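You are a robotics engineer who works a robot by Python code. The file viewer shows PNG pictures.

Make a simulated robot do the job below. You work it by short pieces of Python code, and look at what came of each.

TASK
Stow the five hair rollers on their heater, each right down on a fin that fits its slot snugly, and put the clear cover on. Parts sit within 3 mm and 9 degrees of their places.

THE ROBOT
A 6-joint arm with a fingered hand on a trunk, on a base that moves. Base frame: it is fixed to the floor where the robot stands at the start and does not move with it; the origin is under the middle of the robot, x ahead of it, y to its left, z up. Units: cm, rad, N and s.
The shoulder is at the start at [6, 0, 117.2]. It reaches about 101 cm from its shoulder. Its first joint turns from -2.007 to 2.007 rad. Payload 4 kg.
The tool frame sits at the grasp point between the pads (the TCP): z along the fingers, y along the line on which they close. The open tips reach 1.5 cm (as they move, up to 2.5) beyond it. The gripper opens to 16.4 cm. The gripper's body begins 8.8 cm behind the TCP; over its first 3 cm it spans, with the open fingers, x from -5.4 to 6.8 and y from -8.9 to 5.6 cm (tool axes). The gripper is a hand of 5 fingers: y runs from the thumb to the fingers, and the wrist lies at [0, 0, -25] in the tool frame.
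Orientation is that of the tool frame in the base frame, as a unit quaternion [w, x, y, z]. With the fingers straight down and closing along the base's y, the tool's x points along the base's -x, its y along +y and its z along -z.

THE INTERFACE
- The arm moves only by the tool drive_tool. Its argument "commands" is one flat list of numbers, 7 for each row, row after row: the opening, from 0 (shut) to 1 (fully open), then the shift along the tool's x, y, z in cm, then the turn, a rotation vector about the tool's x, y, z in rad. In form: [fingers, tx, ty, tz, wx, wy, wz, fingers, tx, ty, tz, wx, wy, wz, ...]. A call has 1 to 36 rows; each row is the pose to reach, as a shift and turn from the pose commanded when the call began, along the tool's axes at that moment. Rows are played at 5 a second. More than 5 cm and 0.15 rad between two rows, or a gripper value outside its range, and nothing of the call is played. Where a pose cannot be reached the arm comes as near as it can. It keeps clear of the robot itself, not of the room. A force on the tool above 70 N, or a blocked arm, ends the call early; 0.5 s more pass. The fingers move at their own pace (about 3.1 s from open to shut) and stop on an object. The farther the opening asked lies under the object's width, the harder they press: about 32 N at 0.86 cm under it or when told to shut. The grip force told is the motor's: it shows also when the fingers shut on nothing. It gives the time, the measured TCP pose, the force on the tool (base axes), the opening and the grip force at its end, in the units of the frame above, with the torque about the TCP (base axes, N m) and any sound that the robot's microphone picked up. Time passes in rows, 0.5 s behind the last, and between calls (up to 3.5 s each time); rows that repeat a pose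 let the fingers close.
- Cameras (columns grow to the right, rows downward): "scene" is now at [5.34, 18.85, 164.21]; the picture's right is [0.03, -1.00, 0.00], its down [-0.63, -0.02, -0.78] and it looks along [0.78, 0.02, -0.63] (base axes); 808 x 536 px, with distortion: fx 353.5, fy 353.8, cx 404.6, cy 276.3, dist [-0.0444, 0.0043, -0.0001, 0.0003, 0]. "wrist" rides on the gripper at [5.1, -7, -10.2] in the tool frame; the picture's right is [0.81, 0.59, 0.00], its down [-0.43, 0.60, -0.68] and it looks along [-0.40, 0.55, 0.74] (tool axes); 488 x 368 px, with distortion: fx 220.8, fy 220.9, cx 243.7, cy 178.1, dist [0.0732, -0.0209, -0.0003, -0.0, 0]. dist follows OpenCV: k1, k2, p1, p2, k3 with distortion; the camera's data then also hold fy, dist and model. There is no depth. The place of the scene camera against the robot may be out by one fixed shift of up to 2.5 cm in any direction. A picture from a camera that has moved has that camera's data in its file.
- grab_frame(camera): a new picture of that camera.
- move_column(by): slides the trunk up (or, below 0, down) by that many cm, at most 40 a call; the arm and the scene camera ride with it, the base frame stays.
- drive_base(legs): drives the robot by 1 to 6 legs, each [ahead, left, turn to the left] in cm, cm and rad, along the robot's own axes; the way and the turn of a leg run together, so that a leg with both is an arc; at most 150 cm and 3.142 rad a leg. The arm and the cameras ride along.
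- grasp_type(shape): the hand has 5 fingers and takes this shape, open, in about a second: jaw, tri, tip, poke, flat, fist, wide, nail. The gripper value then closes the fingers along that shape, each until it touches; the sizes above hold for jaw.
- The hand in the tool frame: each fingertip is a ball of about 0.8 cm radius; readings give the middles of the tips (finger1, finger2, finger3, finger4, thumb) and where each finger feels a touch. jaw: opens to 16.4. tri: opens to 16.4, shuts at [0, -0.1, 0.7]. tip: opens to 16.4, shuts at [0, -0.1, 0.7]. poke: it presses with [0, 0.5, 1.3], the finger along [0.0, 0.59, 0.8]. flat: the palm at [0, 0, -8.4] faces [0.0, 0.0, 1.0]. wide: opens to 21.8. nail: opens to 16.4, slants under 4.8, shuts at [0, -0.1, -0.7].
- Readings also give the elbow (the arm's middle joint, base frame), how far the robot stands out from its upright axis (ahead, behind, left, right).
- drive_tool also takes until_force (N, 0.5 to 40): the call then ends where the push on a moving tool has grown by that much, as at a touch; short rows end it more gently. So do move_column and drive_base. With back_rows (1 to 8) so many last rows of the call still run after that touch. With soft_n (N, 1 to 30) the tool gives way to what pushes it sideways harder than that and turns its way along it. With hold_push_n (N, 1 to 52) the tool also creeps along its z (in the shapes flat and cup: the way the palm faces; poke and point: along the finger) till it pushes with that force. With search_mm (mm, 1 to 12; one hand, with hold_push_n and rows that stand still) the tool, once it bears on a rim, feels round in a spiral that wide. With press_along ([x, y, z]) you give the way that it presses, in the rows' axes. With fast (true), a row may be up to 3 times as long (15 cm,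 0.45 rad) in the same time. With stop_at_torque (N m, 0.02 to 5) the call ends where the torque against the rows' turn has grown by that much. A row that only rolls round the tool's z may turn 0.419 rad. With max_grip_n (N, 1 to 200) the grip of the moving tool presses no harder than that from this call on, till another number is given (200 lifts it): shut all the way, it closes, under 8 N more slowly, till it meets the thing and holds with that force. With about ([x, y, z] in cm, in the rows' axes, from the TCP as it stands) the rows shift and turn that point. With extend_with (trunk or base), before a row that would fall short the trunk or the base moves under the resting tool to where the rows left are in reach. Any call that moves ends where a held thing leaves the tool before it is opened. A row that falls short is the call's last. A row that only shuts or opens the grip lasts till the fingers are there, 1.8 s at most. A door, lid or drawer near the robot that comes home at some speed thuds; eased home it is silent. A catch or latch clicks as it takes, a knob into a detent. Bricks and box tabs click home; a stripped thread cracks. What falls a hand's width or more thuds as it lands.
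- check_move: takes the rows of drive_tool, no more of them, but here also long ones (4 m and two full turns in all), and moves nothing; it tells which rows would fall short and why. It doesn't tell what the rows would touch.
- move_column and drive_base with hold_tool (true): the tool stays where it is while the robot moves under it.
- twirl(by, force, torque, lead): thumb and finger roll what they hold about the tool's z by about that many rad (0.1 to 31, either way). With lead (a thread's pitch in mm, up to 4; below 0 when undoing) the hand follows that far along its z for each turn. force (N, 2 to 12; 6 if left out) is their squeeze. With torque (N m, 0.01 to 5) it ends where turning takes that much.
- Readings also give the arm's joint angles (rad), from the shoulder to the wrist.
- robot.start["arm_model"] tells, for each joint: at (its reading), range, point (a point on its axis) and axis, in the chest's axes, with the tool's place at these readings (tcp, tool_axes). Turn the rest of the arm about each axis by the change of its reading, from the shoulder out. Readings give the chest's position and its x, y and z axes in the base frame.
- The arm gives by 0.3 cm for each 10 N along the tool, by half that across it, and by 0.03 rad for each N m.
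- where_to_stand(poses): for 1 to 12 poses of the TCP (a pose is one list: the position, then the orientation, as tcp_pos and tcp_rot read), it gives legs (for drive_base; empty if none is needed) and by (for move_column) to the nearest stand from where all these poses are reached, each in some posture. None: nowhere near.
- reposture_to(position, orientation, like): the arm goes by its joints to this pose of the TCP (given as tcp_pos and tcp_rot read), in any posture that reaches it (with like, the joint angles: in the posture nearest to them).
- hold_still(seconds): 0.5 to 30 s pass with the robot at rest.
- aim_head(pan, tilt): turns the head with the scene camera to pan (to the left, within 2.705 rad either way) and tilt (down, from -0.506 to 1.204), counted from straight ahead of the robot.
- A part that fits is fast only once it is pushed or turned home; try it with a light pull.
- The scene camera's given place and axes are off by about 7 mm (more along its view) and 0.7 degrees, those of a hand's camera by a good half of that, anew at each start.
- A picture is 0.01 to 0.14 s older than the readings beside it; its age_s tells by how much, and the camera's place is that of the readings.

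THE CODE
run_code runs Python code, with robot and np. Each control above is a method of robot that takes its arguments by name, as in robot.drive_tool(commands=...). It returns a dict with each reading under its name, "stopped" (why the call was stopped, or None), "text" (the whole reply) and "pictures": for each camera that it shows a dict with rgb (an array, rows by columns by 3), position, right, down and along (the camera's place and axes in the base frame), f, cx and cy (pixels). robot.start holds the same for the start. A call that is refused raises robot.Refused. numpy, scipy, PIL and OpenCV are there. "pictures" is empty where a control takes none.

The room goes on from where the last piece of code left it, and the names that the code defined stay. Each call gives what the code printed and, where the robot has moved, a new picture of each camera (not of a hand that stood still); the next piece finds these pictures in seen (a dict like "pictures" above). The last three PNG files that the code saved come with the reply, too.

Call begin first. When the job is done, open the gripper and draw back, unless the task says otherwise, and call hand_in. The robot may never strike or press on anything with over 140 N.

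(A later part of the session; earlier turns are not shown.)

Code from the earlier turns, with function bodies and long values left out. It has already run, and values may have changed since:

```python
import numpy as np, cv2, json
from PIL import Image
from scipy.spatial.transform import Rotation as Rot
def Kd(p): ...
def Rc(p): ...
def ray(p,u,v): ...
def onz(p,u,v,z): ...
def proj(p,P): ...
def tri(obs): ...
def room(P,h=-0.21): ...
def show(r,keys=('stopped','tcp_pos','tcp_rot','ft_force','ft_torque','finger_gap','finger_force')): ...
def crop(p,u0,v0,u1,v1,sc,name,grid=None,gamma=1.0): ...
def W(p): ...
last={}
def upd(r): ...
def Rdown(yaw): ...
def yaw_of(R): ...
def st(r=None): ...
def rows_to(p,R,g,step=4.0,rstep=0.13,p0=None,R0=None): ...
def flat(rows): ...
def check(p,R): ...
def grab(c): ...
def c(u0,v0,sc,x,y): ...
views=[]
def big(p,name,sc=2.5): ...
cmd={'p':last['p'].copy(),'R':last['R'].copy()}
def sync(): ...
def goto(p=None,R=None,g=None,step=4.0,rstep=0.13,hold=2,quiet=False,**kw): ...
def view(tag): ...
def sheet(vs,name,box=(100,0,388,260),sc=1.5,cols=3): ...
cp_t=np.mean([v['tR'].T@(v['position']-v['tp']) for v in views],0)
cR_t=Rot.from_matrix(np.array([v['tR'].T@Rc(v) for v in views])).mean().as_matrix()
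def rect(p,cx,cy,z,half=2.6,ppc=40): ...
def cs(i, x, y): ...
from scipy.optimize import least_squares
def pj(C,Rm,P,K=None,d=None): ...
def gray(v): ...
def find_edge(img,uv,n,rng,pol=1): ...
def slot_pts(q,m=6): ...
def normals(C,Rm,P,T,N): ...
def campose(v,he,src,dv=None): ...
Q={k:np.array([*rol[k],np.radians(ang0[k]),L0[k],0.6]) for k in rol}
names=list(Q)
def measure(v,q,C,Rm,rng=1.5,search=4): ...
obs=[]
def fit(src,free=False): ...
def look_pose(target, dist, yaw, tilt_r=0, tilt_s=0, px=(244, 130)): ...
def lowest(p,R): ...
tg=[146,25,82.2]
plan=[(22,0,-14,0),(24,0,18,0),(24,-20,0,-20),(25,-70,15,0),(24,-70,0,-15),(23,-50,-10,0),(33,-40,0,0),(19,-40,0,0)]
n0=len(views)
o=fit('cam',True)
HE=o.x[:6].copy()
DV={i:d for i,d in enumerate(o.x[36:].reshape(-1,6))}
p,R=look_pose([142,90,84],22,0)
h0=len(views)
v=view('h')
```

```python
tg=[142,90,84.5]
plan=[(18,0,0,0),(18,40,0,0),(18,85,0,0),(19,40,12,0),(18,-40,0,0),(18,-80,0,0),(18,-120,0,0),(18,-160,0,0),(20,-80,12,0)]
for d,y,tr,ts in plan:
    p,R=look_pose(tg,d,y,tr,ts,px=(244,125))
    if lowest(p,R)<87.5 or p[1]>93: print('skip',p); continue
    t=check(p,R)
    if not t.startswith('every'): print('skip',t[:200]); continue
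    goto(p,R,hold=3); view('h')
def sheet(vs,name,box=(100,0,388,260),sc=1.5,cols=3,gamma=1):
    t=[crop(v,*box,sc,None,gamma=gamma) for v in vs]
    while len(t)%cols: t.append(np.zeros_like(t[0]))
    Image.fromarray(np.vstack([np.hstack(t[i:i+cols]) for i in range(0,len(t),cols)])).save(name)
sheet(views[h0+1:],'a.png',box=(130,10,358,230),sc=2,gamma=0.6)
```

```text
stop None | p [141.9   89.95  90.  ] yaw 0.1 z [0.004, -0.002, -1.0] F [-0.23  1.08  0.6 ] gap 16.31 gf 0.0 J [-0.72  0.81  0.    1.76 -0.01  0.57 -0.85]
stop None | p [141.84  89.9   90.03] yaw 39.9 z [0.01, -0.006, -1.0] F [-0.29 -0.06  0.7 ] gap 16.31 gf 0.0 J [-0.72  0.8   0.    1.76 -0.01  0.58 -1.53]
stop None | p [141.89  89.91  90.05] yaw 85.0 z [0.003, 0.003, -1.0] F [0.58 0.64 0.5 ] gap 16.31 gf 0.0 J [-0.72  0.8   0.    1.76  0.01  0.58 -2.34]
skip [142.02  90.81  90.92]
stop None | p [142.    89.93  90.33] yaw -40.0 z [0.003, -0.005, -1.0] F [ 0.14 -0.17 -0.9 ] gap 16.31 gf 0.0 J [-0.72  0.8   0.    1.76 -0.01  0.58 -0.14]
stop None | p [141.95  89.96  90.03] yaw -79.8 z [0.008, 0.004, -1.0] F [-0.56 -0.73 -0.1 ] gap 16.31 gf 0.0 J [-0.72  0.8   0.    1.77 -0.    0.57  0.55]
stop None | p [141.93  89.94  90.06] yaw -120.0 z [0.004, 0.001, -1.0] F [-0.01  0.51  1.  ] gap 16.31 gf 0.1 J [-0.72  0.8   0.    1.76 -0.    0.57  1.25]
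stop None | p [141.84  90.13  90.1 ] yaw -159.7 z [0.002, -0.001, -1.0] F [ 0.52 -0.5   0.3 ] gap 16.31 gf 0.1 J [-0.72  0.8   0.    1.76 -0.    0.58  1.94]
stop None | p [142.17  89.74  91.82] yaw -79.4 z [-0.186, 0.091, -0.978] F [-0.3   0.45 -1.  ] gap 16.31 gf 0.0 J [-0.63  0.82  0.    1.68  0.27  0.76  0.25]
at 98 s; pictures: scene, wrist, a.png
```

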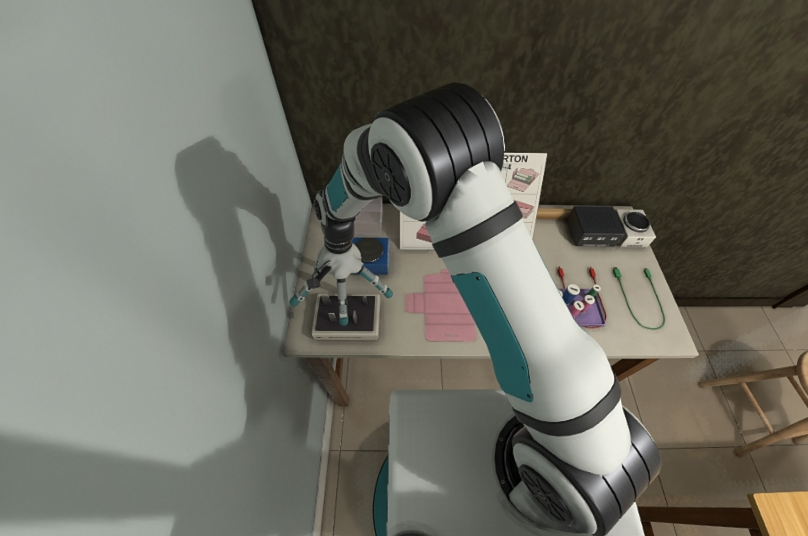

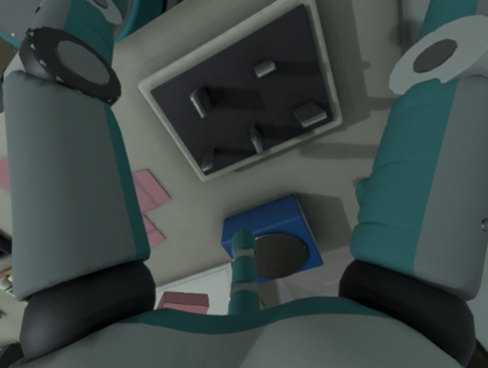

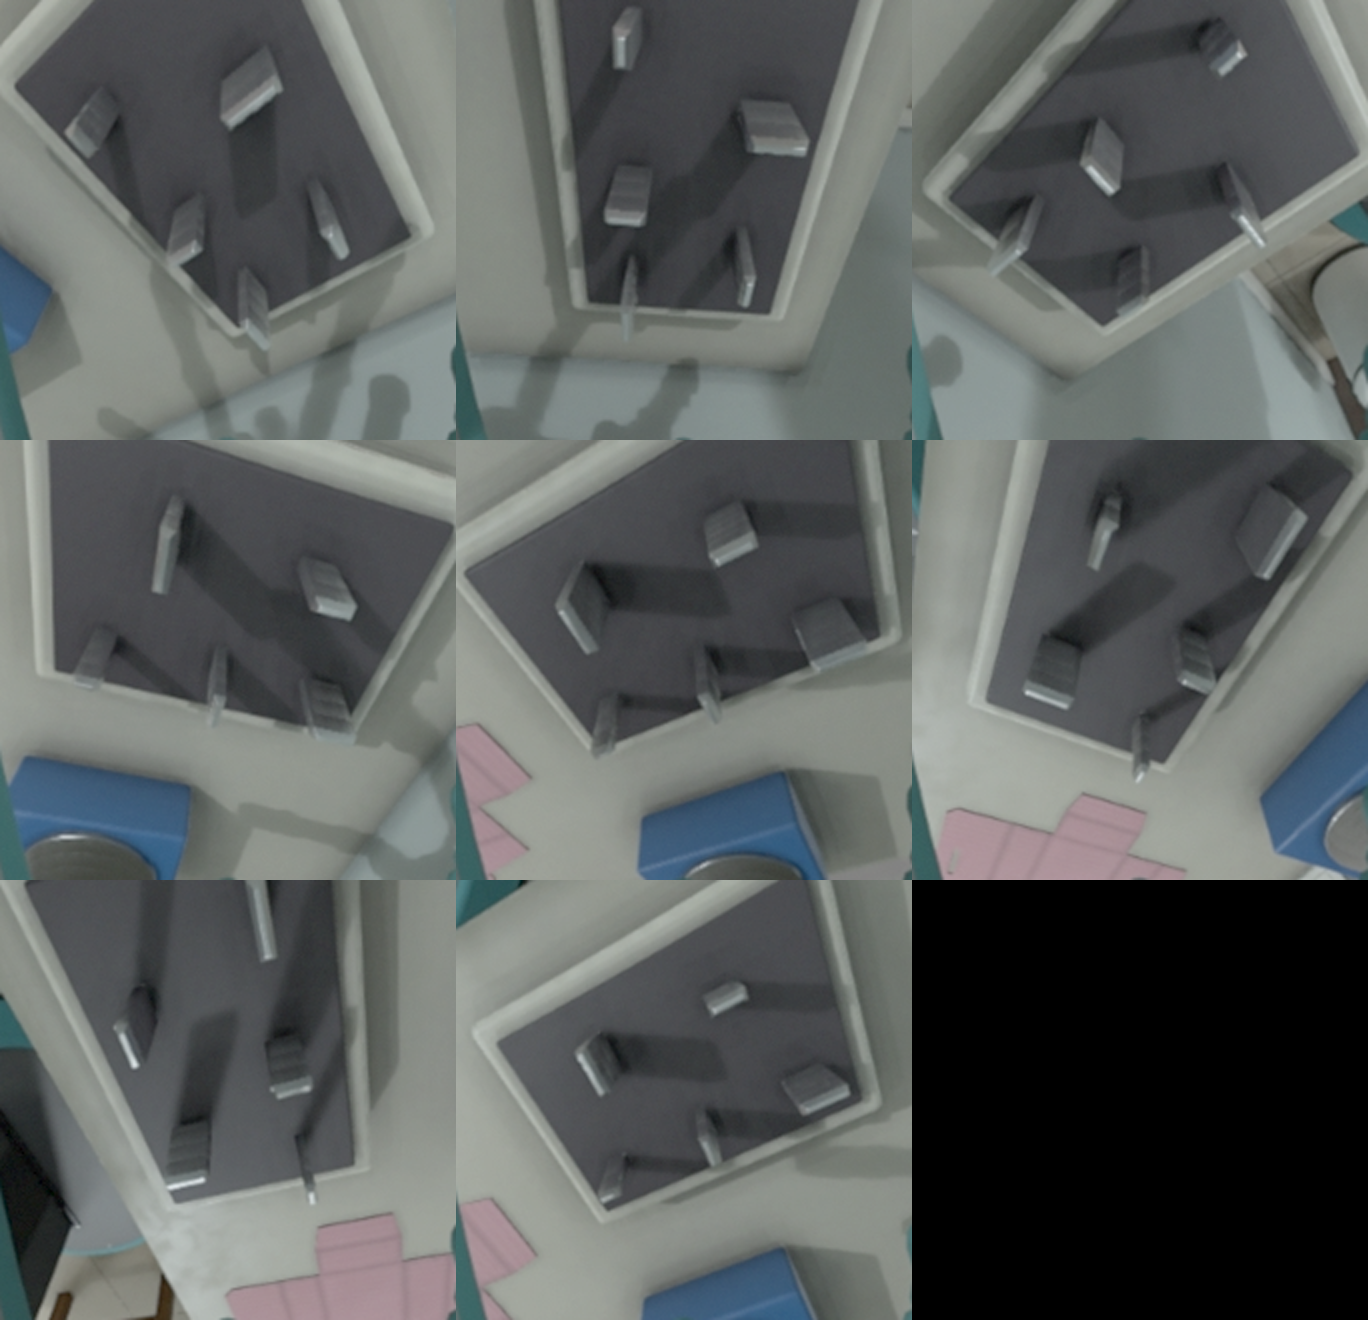

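```python
def fixed(v,dv=None):
    C,Rm=campose(v,HE,'cam',dv); q=dict(v); q['position']=C; q['right'],q['down'],q['along']=Rm.T; return q
hv=views[h0+1:]
def cs(j,x,y): return (fixed(hv[j]),130+(x-456*(j%3))/2-.5,10+(y-440*(j//3))/2-.5)
cl={'F1':[(0,252,105),(1,778,149),(2,1250,225),(3,164,562),(4,577,625),(5,1049,695),(6,188,1181),(7,593,1072)],
'F2':[(0,337,240),(3,334,607),(4,734,550),(5,1099,547),(6,128,1043),(7,728,999)],
'F3':[(0,79,142),(1,621,52),(2,1232,63),(3,88,679),(5,1140,770),(6,309,1191)],
'F4':[(0,182,255),(1,623,217),(2,1100,174),(3,216,708),(5,1197,682),(6,291,1088)],
'F5':[(0,259,332),(2,1008,256),(4,838,656),(5,1283,543),(7,826,1100)],
'cBR':[(0,15,85),(2,945,197),(3,54,673)][:1]+[(3,54,673),(4,600,747),(5,1158,762),(6,354,1165),(7,608,1209)],
'cBL':[(0,240,328),(1,587,303),(2,947,197),(3,352,727),(4,881,634),(5,1352,472),(7,861,1098)],
'cFL':[(0,413,232),(1,769,313),(2,1104,325),(3,450,525)],
'cFR':[(2,1360,154),(4,467,572),(5,987,701),(6,176,1201),(7,497,1043)]}
Fp={}
for k,l in cl.items():
    X,e=tri([cs(*a) for a in l]); Fp[k]=X; print(k,X,np.array(e).tolist())
def gam(im,g=.55): return (255*(im/255.)**g).astype(np.uint8)
Image.fromarray(gam(np.vstack([np.hstack([rect(fixed(v),*Fp[k],1.7,48) for v in hv]) for k in ['F1','F2','F3','F4','F5']]))).save('a.png')
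```

```text
F1 [139.17  87.03  84.62] [[0.7, -0.3], [-1.1, -1.4], [-0.3, 1.9], [-1.5, -0.7], [1.7, 1.2], [-0.4, -0.8], [0.0, -0.3], [-0.7, 0.2]]
F2 [139.16  93.15  84.58] [[0.6, 0.9], [-1.1, -0.7], [1.6, -1.7], [0.9, -2.2], [1.5, 2.6], [-0.7, 0.7]]
F3 [144.4   84.69  84.54] [[3.5, -0.8], [0.3, -0.7], [-2.5, -0.0], [-1.3, 0.1], [0.2, -0.1], [1.2, 1.3]]
F4 [144.5   90.04  84.53] [[1.7, -0.4], [0.1, -0.5], [-0.4, 0.8], [-1.1, 0.6], [0.0, -0.8], [1.5, 0.4]]
F5 [144.53  95.44  84.45] [[-1.2, 0.1], [-1.0, 0.5], [2.0, -0.9], [-1.5, 0.7], [-1.5, -0.3]]
cBR [146.98  82.25  80.25] [[1.5, 0.8], [-0.1, -2.5], [1.2, -0.1], [2.1, 0.6], [-0.3, 1.2], [-1.1, 0.5]]
cBL [147.15  98.04  79.96] [[0.4, -0.4], [1.1, -0.3], [0.4, 1.6], [-5.1, 1.7], [2.0, -1.2], [0.9, -2.4], [0.9, -0.1]]
cFL [136.54  97.87  80.03] [[-0.5, 1.1], [0.1, -0.7], [-0.0, 0.3], [0.2, -1.0]]
cFR [136.5   82.27  80.06] [[-1.1, -0.2], [0.3, -0.4], [-0.3, -0.7], [0.5, 1.2], [-0.3, -0.2]]
at 98 s; pictures: a.png
```

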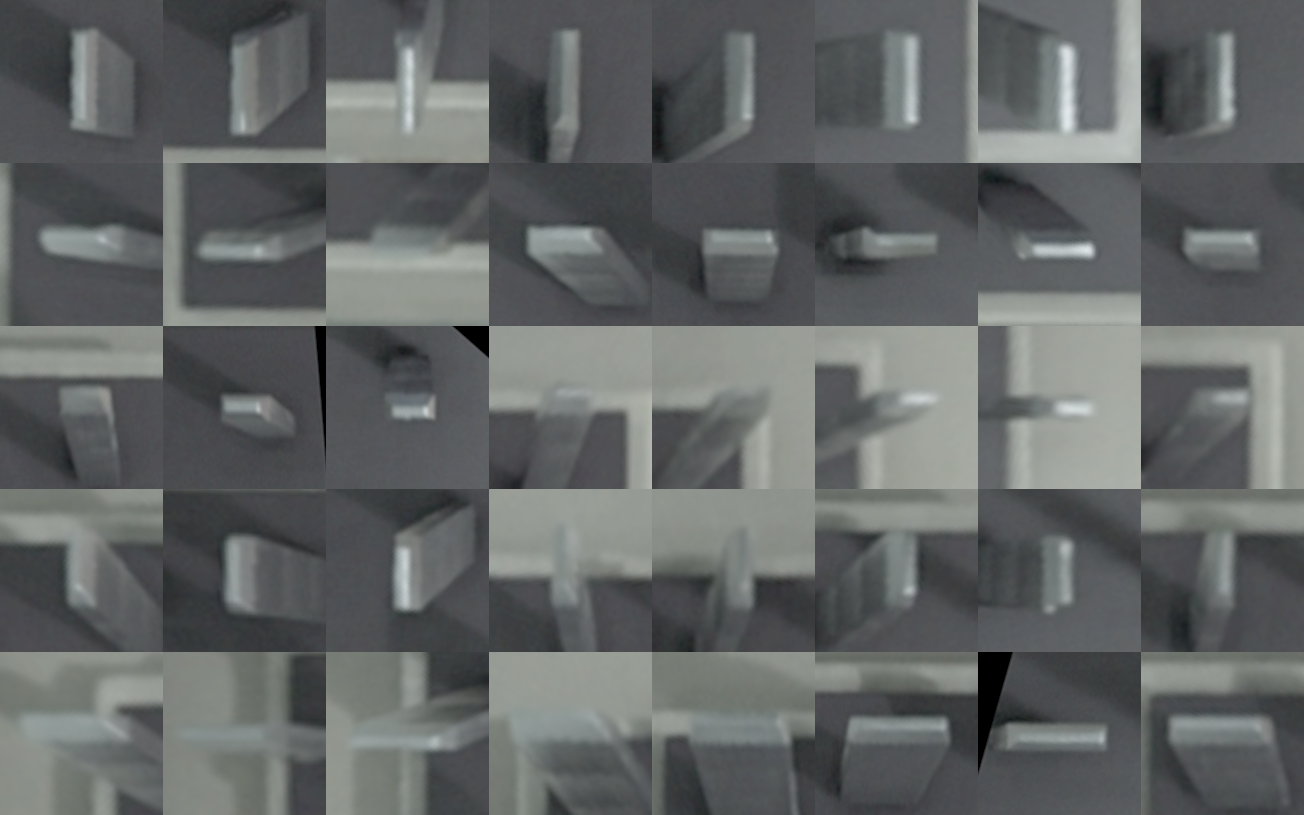

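```python
from scipy.spatial import ConvexHull
FN=['F1','F2','F3','F4','F5']; FA={'F1':0,'F2':90,'F3':90,'F4':0,'F5':90}
# heater params: cx,cy,zplate,theta,ha,hl, ztop, thick, chamfer_h, chamfer_w ; per fin: da,dl,width,dang
hp0=np.array([141.8,90.1,80.05,0,5.27,7.85,84.6,.48,.25,.1])
fp0=np.array([[Fp[k][0]-141.8,Fp[k][1]-90.1,w,0] for k,w in zip(FN,[2,1.5,1,1.5,2])])
def rz(a): return np.array([[np.cos(a),-np.sin(a),0],[np.sin(a),np.cos(a),0],[0,0,1]])
def fin_pose(hp,fp,j):
    c=np.array([hp[0],hp[1],0])+rz(hp[3])@np.array([fp[j,0],fp[j,1],0]); c[2]=hp[6]
    return c,hp[3]+np.radians(FA[FN[j]])+fp[j,3]
def fin_verts(hp,fp,j):
    c,a=fin_pose(hp,fp,j); w=fp[j,2]/2; t=hp[7]/2; V=[]
    for z,k in ((hp[2]-hp[6],0),(-hp[8],0),(0,hp[9])):
        for sx,sy in ((1,1),(-1,1),(-1,-1),(1,-1)): V.append([sx*(w-k),sy*(t-k),z])
    return c+np.array(V)@rz(a).T
def plate_verts(hp):
    return np.array([hp[0],hp[1],hp[2]])+np.array([[1,1,0],[-1,1,0],[-1,-1,0],[1,-1,0]])*[hp[4],hp[5],0]@rz(hp[3]).T
def visible(uv): 
    u,v=uv.T; return (v>4)&(v<225)&(u>np.maximum(125,120+(v-100)*.22))&(u<350)
def lg(v):
    if 'lg' not in v: v['lg']=np.sqrt(gray(v))*10
    return v['lg']
def meas_heater(v,C,Rm,hp,fp,rng,rngp,skip=(),mask=visible):
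    out=[]
    V=plate_verts(hp); cen=V.mean(0)
    hulls=[cv2.convexHull(pj(C,Rm,fin_verts(hp,fp,j)).astype(np.float32)) for j in range(5)]
    for i in range(4):
        t=np.linspace(.05,.95,25); a,b=i,(i+1)%4; P=V[a]+t[:,None]*(V[b]-V[a]); T=np.tile(V[b]-V[a],(len(t),1))/10
        uv,n=normals(C,Rm,P,T,np.tile((V[a]+V[b])/2-cen,(len(t),1))/5)
        e,g,ok=find_edge(gray(v),uv,n,rngp); ok&=mask(uv)&(g>12)
        ok&=np.array([max(cv2.pointPolygonTest(h,(float(x),float(y)),True) for h in hulls)<-4 for x,y in uv])
        if ok.any(): out.append((-1,a,b,t[ok],e[ok],n[ok]))
    for j in range(5):
        if j in skip: continue
        V=fin_verts(hp,fp,j); U=pj(C,Rm,V); h=ConvexHull(U).vertices
        for a,b in zip(h,np.roll(h,-1)):
            if a<4 and b<4: continue
            Lp=np.linalg.norm(U[a]-U[b])
            if Lp<4: continue
            t=np.linspace(1.5/Lp,1-1.5/Lp,max(2,int(Lp/2.5))); P=V[a]+t[:,None]*(V[b]-V[a]); uv=pj(C,Rm,P)
            d=(U[b]-U[a])/Lp; n=np.array([d[1],-d[0]]); n*=np.sign(n@(U[a]-U.mean(0))); n=np.tile(n,(len(t),1))
            e,g,ok=find_edge(lg(v),uv,n,rng,0); ok&=mask(uv)&(g>3.5)
            if ok.any(): out.append((j,a,b,t[ok],e[ok],n[ok]))
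    return out
def res_heater(ms,C,Rm,VV):
    if not ms: return np.zeros(0)
    P=np.vstack([VV[j][a]+t[:,None]*(VV[j][b]-VV[j][a]) for j,a,b,t,e,n in ms])
    return ((pj(C,Rm,P)-np.vstack([m[4] for m in ms]))*np.vstack([m[5] for m in ms])).sum(1)
def allV(hp,fp): return [fin_verts(hp,fp,j) for j in range(5)]+[plate_verts(hp)]
hv=views[h0:]
hp,fp=hp0.copy(),fp0.copy(); dvs=np.zeros((len(hv),6))
SD=np.array([.06,.06,.06,.001,.001,.0015])
for it,(rg,rp) in enumerate([(0,3),(1.8,2),(1.3,1.5),(1.0,1.2)]):
    M=[meas_heater(v,*campose(v,HE,'cam',dvs[i]),hp,fp,max(rg,.5),rp,skip=range(5) if rg==0 else ()) for i,v in enumerate(hv)]
    def res(x):
        h,f,d=x[:10],x[10:30].reshape(5,4),x[30:].reshape(-1,6); VV=allV(h,f)
        return np.concatenate([res_heater(M[i],*campose(v,HE,'cam',d[i]),VV) for i,v in enumerate(hv)]+[(d/SD).ravel()*.5,(h-hp0)/[1,1,1,.1,1,1,1,.2,.05,.03]*.5,((f-fp0)/[.5,.5,.3,.1]).ravel()*.5])
    o=least_squares(res,np.r_[hp,fp.ravel(),dvs.ravel()],loss='soft_l1',f_scale=.3,x_scale='jac')
    hp,fp,dvs=o.x[:10],o.x[10:30].reshape(5,4),o.x[30:].reshape(-1,6)
    print(np.std(o.fun),len(o.fun),np.round(hp,3).tolist())
print(np.round(fp*[1,1,1,57.3],3)); print(dvs*[1,1,1,57,57,57])
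def overlay(v,C,Rm,polys,box,sc,gamma=.6):
    im=crop(v,*box,sc,None,gamma=gamma).copy()
    for P in polys:
        U=(pj(C,Rm,P)-box[:2]+.5)*sc-.5
        cv2.polylines(im,[np.round(U*16).astype(np.int32)],True,(255,60,60),1,cv2.LINE_AA,4)
    return im
def hullp(C,Rm,V): return V[ConvexHull(pj(C,Rm,V)).vertices]
t=[]
for i in (1,2,4,6):
    C,Rm=campose(hv[i],HE,'cam',dvs[i]); VV=allV(hp,fp)
    t.append(overlay(hv[i],C,Rm,[hullp(C,Rm,V) for V in VV[:5]]+[VV[5]],(150,20,325,190),4))
Image.fromarray(np.vstack([np.hstack(t[:2]),np.hstack(t[2:])])).save('a.png')
```

```text
0.19648704070969134 666 [141.841, 90.073, 80.206, -0.006, 5.356, 7.888, 84.6, 0.48, 0.25, 0.1]
0.5318187027170603 1541 [141.842, 90.072, 80.186, -0.006, 5.361, 7.901, 84.347, 0.499, -0.267, -0.118]
0.34713320908206396 1447 [141.844, 90.075, 80.182, -0.006, 5.361, 7.899, 84.585, 0.51, -0.127, -0.032]
0.2677572412550891 1684 [141.846, 90.074, 80.172, -0.006, 5.363, 7.902, 84.611, 0.506, -0.112, -0.014]
[[-2.64 -3.06  2.01  0.14]
 [-2.64  3.03  1.53  0.1 ]
 [ 2.63 -5.39  1.01 -0.03]
 [ 2.63 -0.02  1.52  0.38]
 [ 2.63  5.36  2.05 -0.26]]
[[-0.12 -0.2  -0.02 -0.    0.01  0.02]
 [-0.04  0.06  0.02 -0.05  0.01 -0.04]
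 [ 0.07  0.04 -0.06 -0.    0.01  0.06]
 [-0.01  0.02  0.06  0.03 -0.09 -0.01]
 [ 0.02 -0.1  -0.02  0.01  0.    0.02]
 [ 0.04  0.12  0.01  0.06  0.05  0.02]
 [-0.01  0.03 -0.02  0.02 -0.02 -0.05]
 [ 0.04 -0.11 -0.    0.03  0.01 -0.05]
 [-0.02 -0.05  0.04  0.02  0.02  0.02]]
at 98 s; pictures: a.png
```

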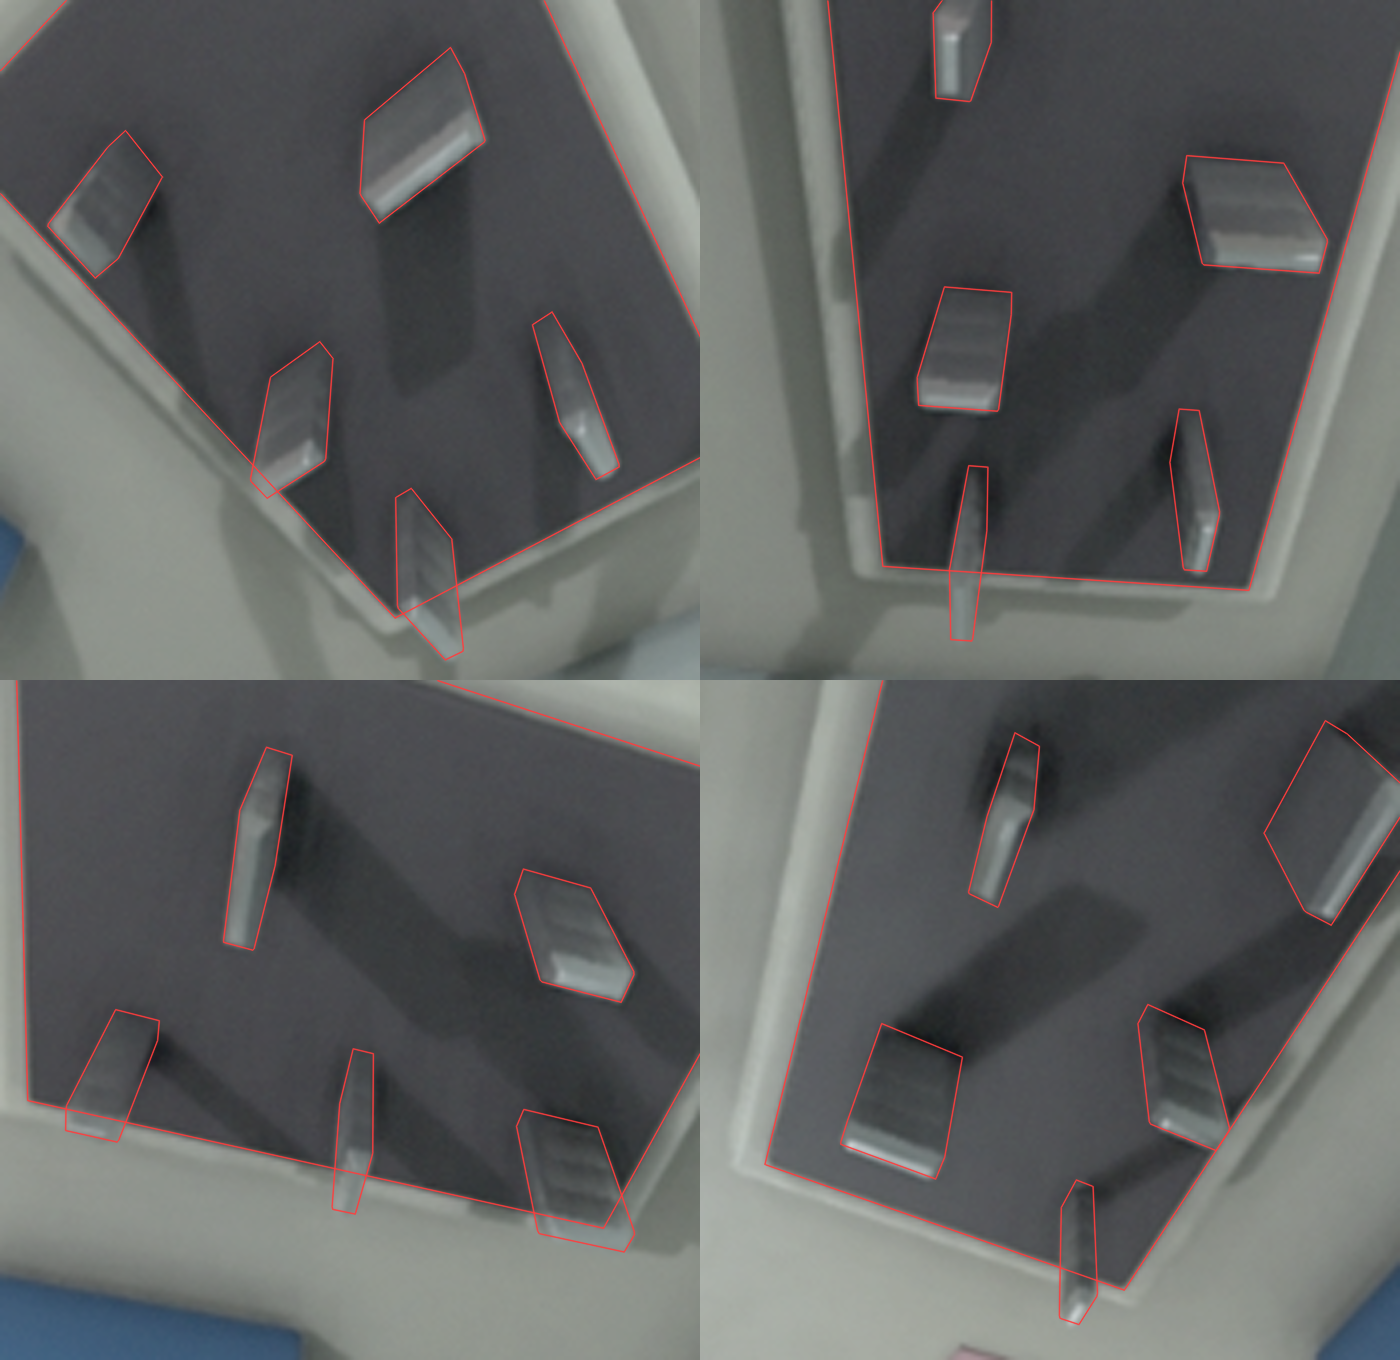

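```python
hp[6:10]=[84.75,.49,.35,.11]
fp=np.array([[-2.635,-3.045,2.0,0],[-2.635,3.045,1.5,0],[2.635,-5.375,1.0,0],[2.635,0,1.5,0],[2.635,5.375,2.0,0]])
# wall
print('wall/table edge',[onz(fixed(views[h0]),u/2.5,v/2.5,76.0) for u,v in [(930,368),(400,612),(650,490)]])
RAD={'G':1.05,'P1':1.4,'P2':1.4,'B1':1.8,'B2':1.8}
def circ(c,r,n=40,R=np.eye(3)): 
    t=np.linspace(0,2*np.pi,n,endpoint=False); return np.array(c)+np.c_[r*np.cos(t),r*np.sin(t),0*t]@R.T
t=[]
for i in (17,10):
    v=views[i]; C,Rm=campose(v,HE,'cam',DV[i]); pl=[]
    for k in names: pl+= [circ(Q[k][:3],RAD[k]),circ([*Q[k][:2],76.3],RAD[k])]
    t.append(overlay(v,C,Rm,pl,(130,30,350,190),6,1))
Image.fromarray(np.vstack(t)).save('a.png')
import itertools
def segd(p,a,b):
    t=np.clip((p-a)@(b-a)/((b-a)@(b-a)),0,1); return np.linalg.norm(p-a-t*(b-a))
def clear(c,R,yaw,others,m=.4):
    d=9
    for ang,r0,r1 in [(-90,R+.8+m,R+2.1+m),(126,R+.8+m,R+2.1+m),(54,R+.8+m,R+2.1+m),(-162,11,12),(-18,11,12)]:
        u=np.array([np.cos(np.radians(ang+yaw)),np.sin(np.radians(ang+yaw))])
        for o_,ro in others: d=min(d,segd(np.array(o_[:2]),c[:2]+u*r0,c[:2]+u*r1)-.9-ro)
    return d
def wallc(c,yaw): return 107-max(c[1]+r*np.sin(np.radians(a+yaw))+e for a,r,e in [(-162,11.8,1),(-18,11.8,1),(-126,11,3)])
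FC={k:fin_pose(hp,fp,j) for j,k in enumerate(FN)}
from functools import lru_cache
@lru_cache(None)
def best(k,f,rem,done):
    b=(-9,)
    for yg in range(-200,41,4):
        c1=clear(Q[k],RAD[k],yg,[(Q[o_],RAD[o_]) for o_ in rem])
        d=(np.degrees(FC[f][1]-Q[k][3])+90)%180-90
        for dd in (d,d-180,d+180):
            yp=yg+dd
            if not -200<yp<100: continue
            c2=clear(FC[f][0],RAD[k],yp,[(FC[ff][0],RAD[kk]) for kk,ff in done]); w=wallc(FC[f][0],yp)
            sc=min(c1,c2,w-3,1.0)+.03*min(c1,1.5)+.03*min(c2,1.5)-abs(yp+10)*.0006-abs(dd)*.0003
            if sc>b[0]: b=(sc,k,f,yg,round(yp,1),round(c1,2),round(c2,2),round(w,1))
    return b
outs=[]
for bb in (('F1','F5'),('F5','F1')):
  for pp in (('F2','F4'),('F4','F2')):
    asg={'B1':bb[0],'B2':bb[1],'P1':pp[0],'P2':pp[1],'G':'F3'}
    for od in itertools.permutations(names):
        L=[best(k,asg[k],tuple(sorted(od[i+1:])),tuple(sorted((kk,asg[kk]) for kk in od[:i]))) for i,k in enumerate(od)]
        outs.append((min(l[0] for l in L)+.2*sum(l[0] for l in L),L))
outs.sort(key=lambda x:-x[0])
for s_,L in outs[:4]:
    print(round(s_,2)); [print('   ',[x if isinstance(x,str) else float(x) for x in l[1:]]) for l in L]
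```

```text
wall/table edge [array([131.95, 107.46,  76.  ]), array([178.14, 107.33,  76.  ]), array([150.75, 106.9 ,  76.  ])]
1.82
    ['G', 'F3', -52.0, -40.5, 1.07, 9.0, 16.8]
    ['B1', 'F5', -64.0, -11.7, 1.34, 4.64, 11.9]
    ['B2', 'F1', -136.0, -21.5, 1.42, 2.87, 18.2]
    ['P1', 'F2', -32.0, 39.2, 1.24, 1.26, 8.6]
    ['P2', 'F4', -172.0, -93.2, 9.0, 0.82, 4.5]
1.67
    ['B2', 'F1', -124.0, -9.5, 0.69, 9.0, 20.7]
    ['G', 'F3', -36.0, -24.5, 1.44, 1.98, 20.0]
    ['P1', 'F2', -32.0, 39.2, 1.24, 1.26, 8.6]
    ['B1', 'F5', -64.0, -11.7, 1.52, 2.41, 11.9]
    ['P2', 'F4', -172.0, -93.2, 9.0, 0.82, 4.5]
1.67
    ['B2', 'F1', -124.0, -9.5, 0.69, 9.0, 20.7]
    ['G', 'F3', -36.0, -24.5, 1.44, 1.98, 20.0]
    ['B1', 'F5', -64.0, -11.7, 1.34, 3.4, 11.9]
    ['P1', 'F2', -32.0, 39.2, 1.24, 1.26, 8.6]
    ['P2', 'F4', -172.0, -93.2, 9.0, 0.82, 4.5]
1.66
    ['G', 'F3', -52.0, -40.5, 1.07, 9.0, 16.8]
    ['B2', 'F1', -124.0, -9.5, 0.69, 3.31, 20.7]
    ['P1', 'F2', -32.0, 39.2, 1.24, 1.26, 8.6]
    ['B1', 'F5', -64.0, -11.7, 1.52, 2.41, 11.9]
    ['P2', 'F4', -172.0, -93.2, 9.0, 0.82, 4.5]
at 98 s; pictures: a.png
```

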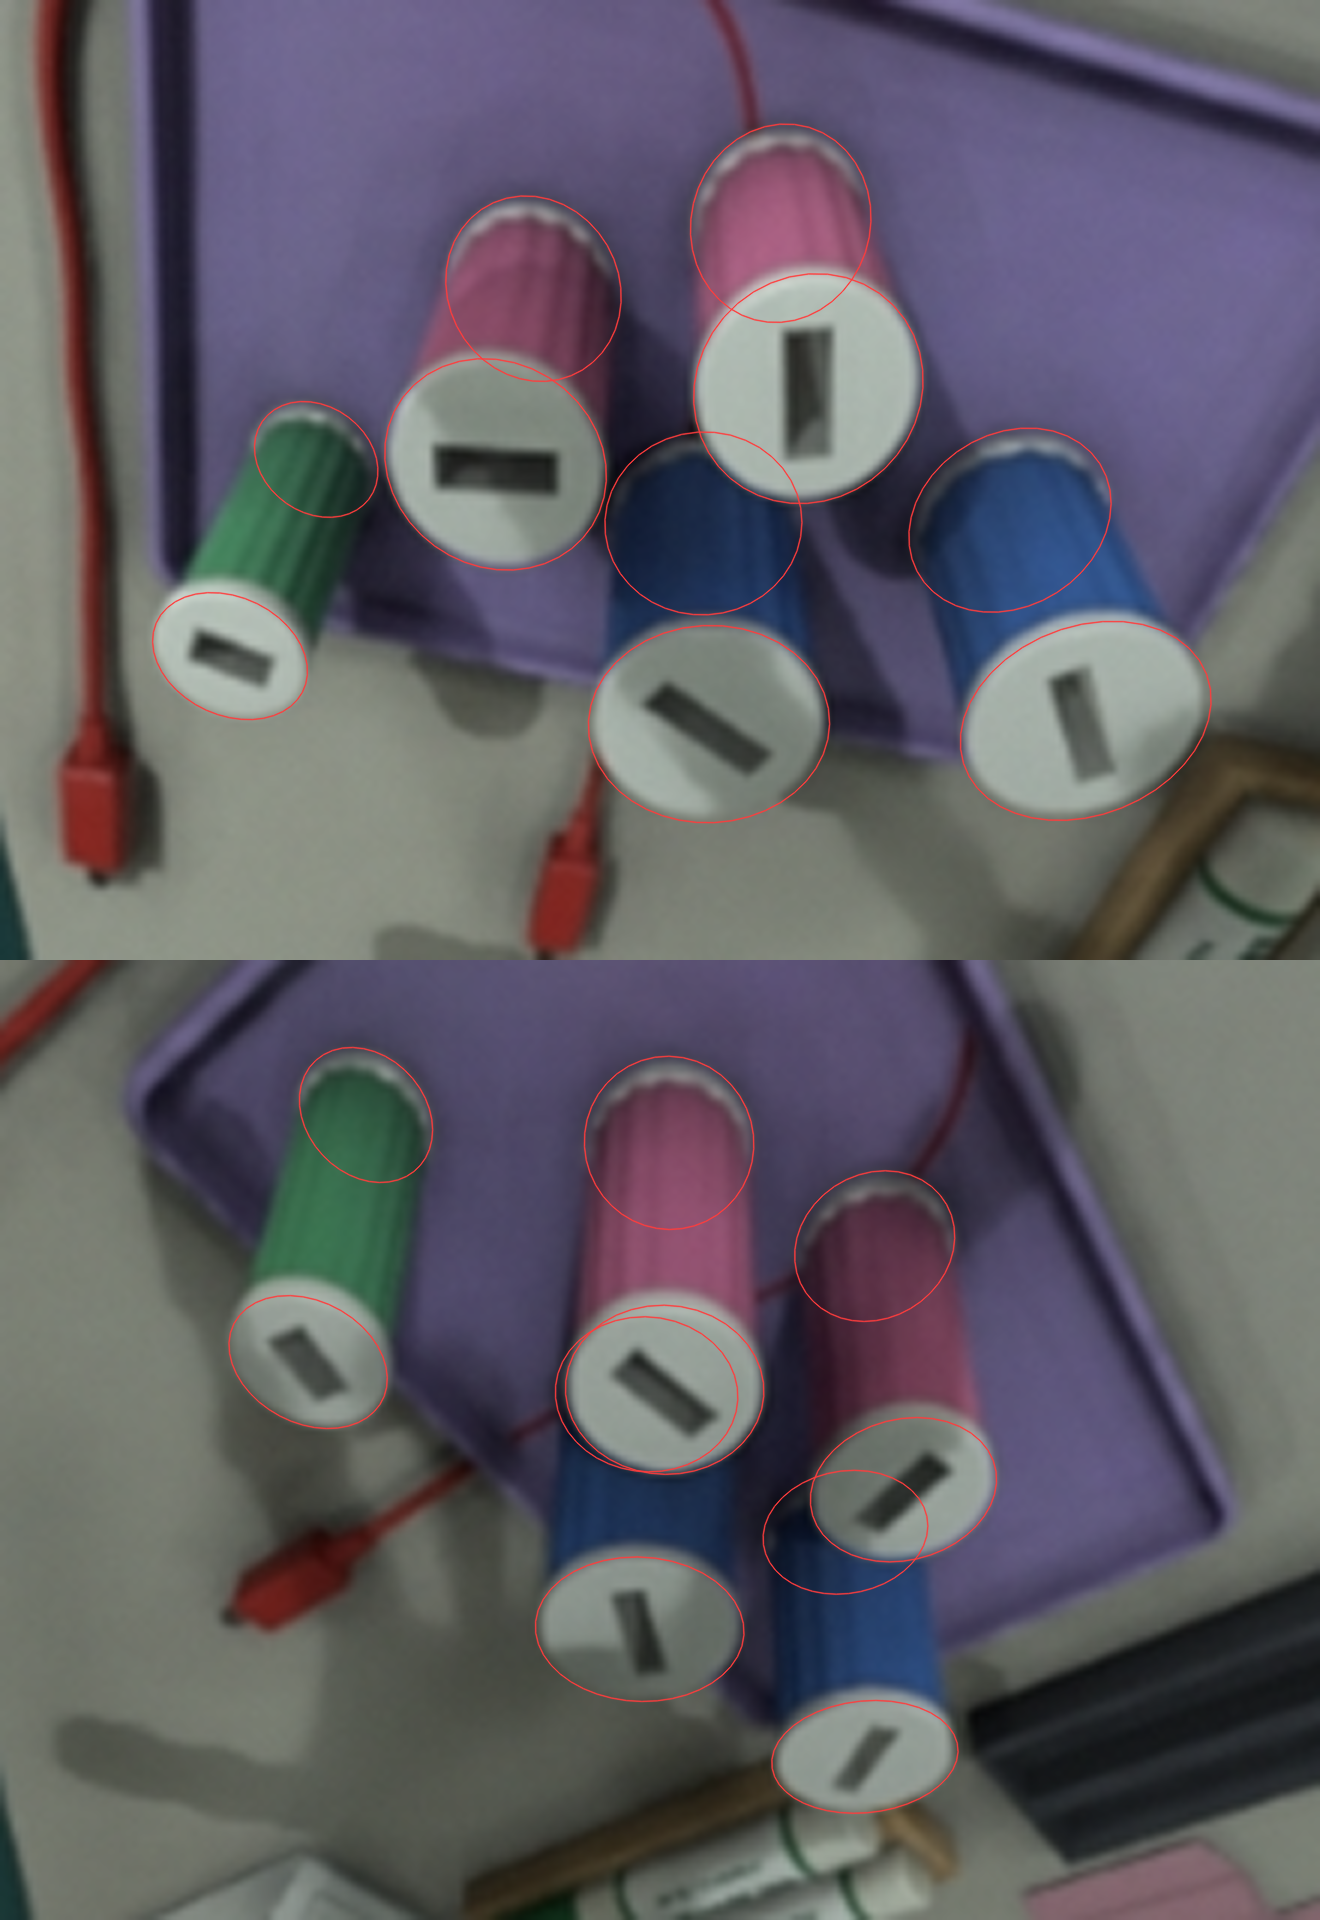

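```python
RAD={'G':1.04,'P1':1.38,'P2':1.38,'B1':1.78,'B2':1.78}
print(best('B1','F5',('B2','G','P1','P2'),()))
print([(y,round(clear(Q['B1'],1.78,y,[(Q[o_],RAD[o_]) for o_ in ('B2','G','P1','P2')]),1)) for y in range(-100,20,10)])
goto([142,88,100],Rdown(-50))
goto([146,32,100],Rdown(-50),g=0.4)
def relook(v,keys,search=4):
    C,Rm=campose(v,HE,'cam'); out={}
    for k in keys:
        q=Q[k].copy(); uv=pj(C,Rm,q[:3])
        if not visible(uv)[0]: print(k,'not in view'); continue
        for it in range(2):
            m=measure(v,q,C,Rm,search=search if it==0 else 0)
            if m is None: break
            e,n,ok=m
            def res(x): return ((pj(C,Rm,slot_pts([x[0],x[1],q[2],x[2],q[4],q[5]])[0])-e)*n).sum(1)[ok]
            o=least_squares(res,[q[0],q[1],q[3]],loss='soft_l1',f_scale=.3); q[[0,1,3]]=o.x
        if m is None: continue
        print(k,'d',q[:2]-Q[k][:2],'da %.1f'%np.degrees(q[3]-Q[k][3]),'rms %.2f'%np.std(o.fun),ok.sum()); out[k]=q
    return out
goto([*Q['B1'][:2],86],Rdown(-50),hold=3); v=view('g'); relook(v,names); print(last['r']['fingertips']); big(v,'a.png')
```

```text
(np.float64(0.48979735924127604), 'B1', 'F5', -52, np.float64(0.3), np.float64(0.45), 9, np.float64(14.2))
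[(-100, np.float64(0.1)), (-90, np.float64(-0.2)), (-80, np.float64(-0.4)), (-70, np.float64(-0.4)), (-60, np.float64(-1.2)), (-50, np.float64(0.5)), (-40, np.float64(0.2)), (-30, np.float64(0.1)), (-20, np.float64(0.4)), (-10, np.float64(-0.2)), (0, np.float64(-0.9)), (10, np.float64(-1.3))]
stop None | p [141.9  88.  100.1] yaw -50.0 z [0.001, -0.003, -1.0] F [ 0.51  0.01 -0.9 ] gap 16.31 gf 0.0 J [-0.69  0.57  0.    1.84 -0.    0.73  0.  ]
stop None | p [146.13  31.85 100.06] yaw -50.1 z [0.002, -0.001, -1.0] F [-0.57  0.29 -0.6 ] gap 6.66 gf 0.0 J [ 0.47  0.52  0.    1.93  0.    0.69 -1.17]
stop None | p [146.8   31.89  85.87] yaw -50.1 z [0.002, -0.001, -1.0] F [0.37 0.18 0.  ] gap 6.66 gf 0.0 J [ 0.46  0.85  0.    1.84  0.    0.45 -1.16]
G not in view
P2 not in view
P1 d [ 0.06 -0.13] da -0.0 rms 0.15 17
B2 d [ 0.12 -0.14] da 0.0 rms 0.10 18
B1 d [ 0.11 -0.1 ] da 0.1 rms 0.11 18
[[11.09, -3.67, -0.94], [2.44, 3.42, 0.63], [-2.47, 3.38, 0.56], [-11.22, -3.73, -0.96], [0.0, -4.11, 0.6]]
at 105 s; pictures: scene, wrist, a.png
```

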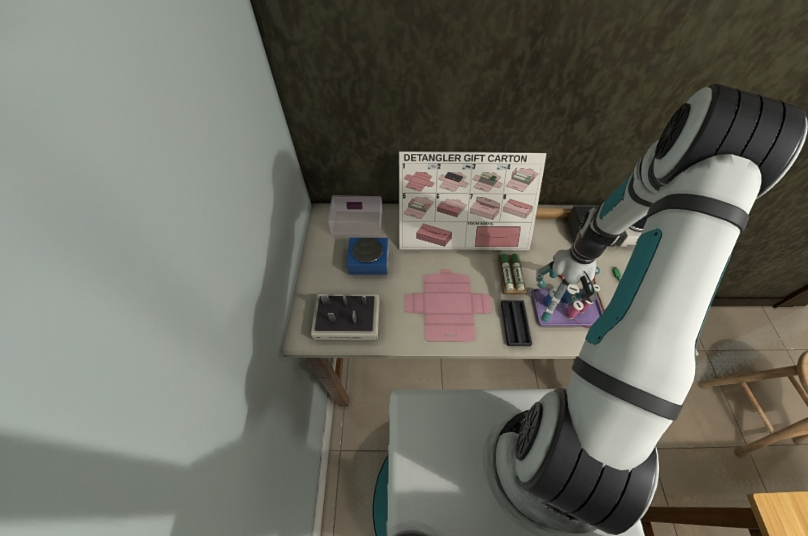

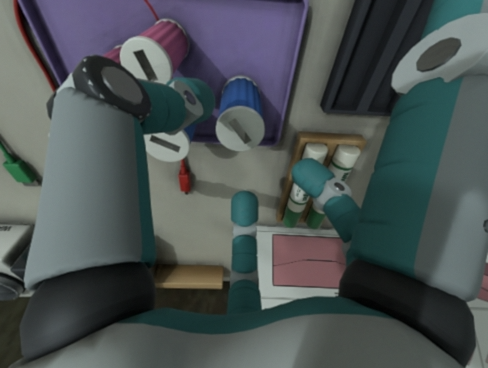

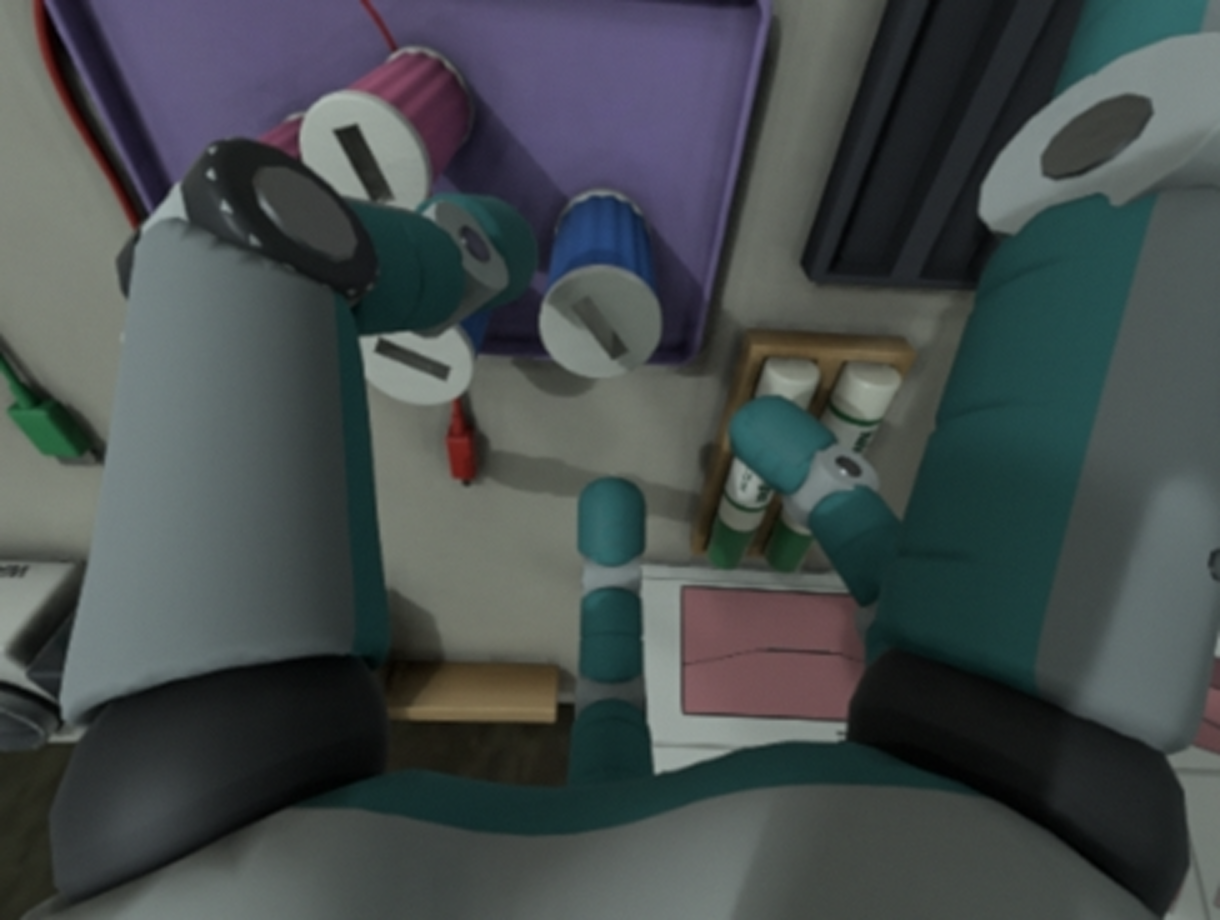

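```python
CT=cp_t+HE[:3]; RT=Rot.from_rotvec(HE[3:]).as_matrix()@cR_t   # camera in tool frame
def toolpose(v,dv=None):
    C,Rm=campose(v,HE,'cam',dv); R=Rm@RT.T; return C-R@CT,R
def gopen(R,m=.4): return (R+.8+m-.7)/8.5
def center_on(k,yaw,z,g,keys=None):
    v=view('g'); q=relook(v,[k])[k]; p,R=toolpose(v)
    d=q[:3]-p; print('roller rel tool',d,'in tool',R.T@d)
    return v,q,d
k='B1'; goto([*Q[k][:2],84.3],Rdown(-52),g=gopen(RAD[k]),hold=3)
v,q,d=center_on(k,-52,0,0)
goto(cmd['p']+[d[0],d[1],d[2]-0.7],step=1.0,hold=2,until_force=4)
v,q,d=center_on(k,-52,0,0); print(last['r']['text']); crop(v,120,60,370,280,5,'a.png'); vpre=v
```

```text
stop None | p [146.78  31.82  84.31] yaw -51.6 z [0.002, -0.001, -1.0] F [ 0.11 -1.    0.1 ] gap 4.32 gf 0.0 J [ 0.46  0.89  0.    1.82  0.    0.43 -1.14]
B1 d [0.07 0.01] da 0.8 rms 0.08 11
roller rel tool [-0.21 -0.23 -1.67] in tool [-0.05 -0.31  1.67]
stop None | p [146.61  31.61  81.86] yaw -51.6 z [0.002, -0.001, -1.0] F [0.21 0.45 0.8 ] gap 4.43 gf 0.0 J [ 0.47  0.95  0.    1.79  0.    0.4  -1.14]
B1 d [0.02 0.01] da 0.1 rms 0.07 18
roller rel tool [0.05 0.08 0.55] in tool [ 0.03  0.09 -0.55]
clock: 108.0
tcp_pos: [149.98, 0.05, 81.86]
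tcp_rot: [0.001, 0.528, 0.849, 0.0]
ft_force: [0.3, 0.4, 0.8]
mean force: [-0.12, -0.13, -0.09]
ft_torque: [0.03, -0.01, -0.03]
finger_gap: 4.43
finger_force: 0.0
shape: tip
fingertips: [[11.28, -3.58, -1.11], [1.79, 2.37, 0.56], [-1.79, 2.4, 0.58], [-11.26, -3.74, -1.11], [0.09, -3.07, 0.65]]
joint angles: [0.471, 0.946, 0.0, 1.792, 0.002, 0.401, -1.143]
elbow: [134.92, 12.41, 142.24]
joints allow a turn about the tool's z of: [4.189, -1.745]
trunk travel left (down, up): [-78.0, 21.0]
robot x, y, heading: [104.6, 33.1, -0.212]
stands out: [58.2, 32.9, 30.8, 35.3]
chest position: [105.21, 32.94, 125.1]
chest axes: [[0.9776, -0.2107, -0.0016], [0.2107, 0.9776, 0.0002], [0.0016, -0.0005, 1.0]]
head pan, tilt: [0.002, 1.0]
at 108 s; pictures: scene, wrist, a.png
```

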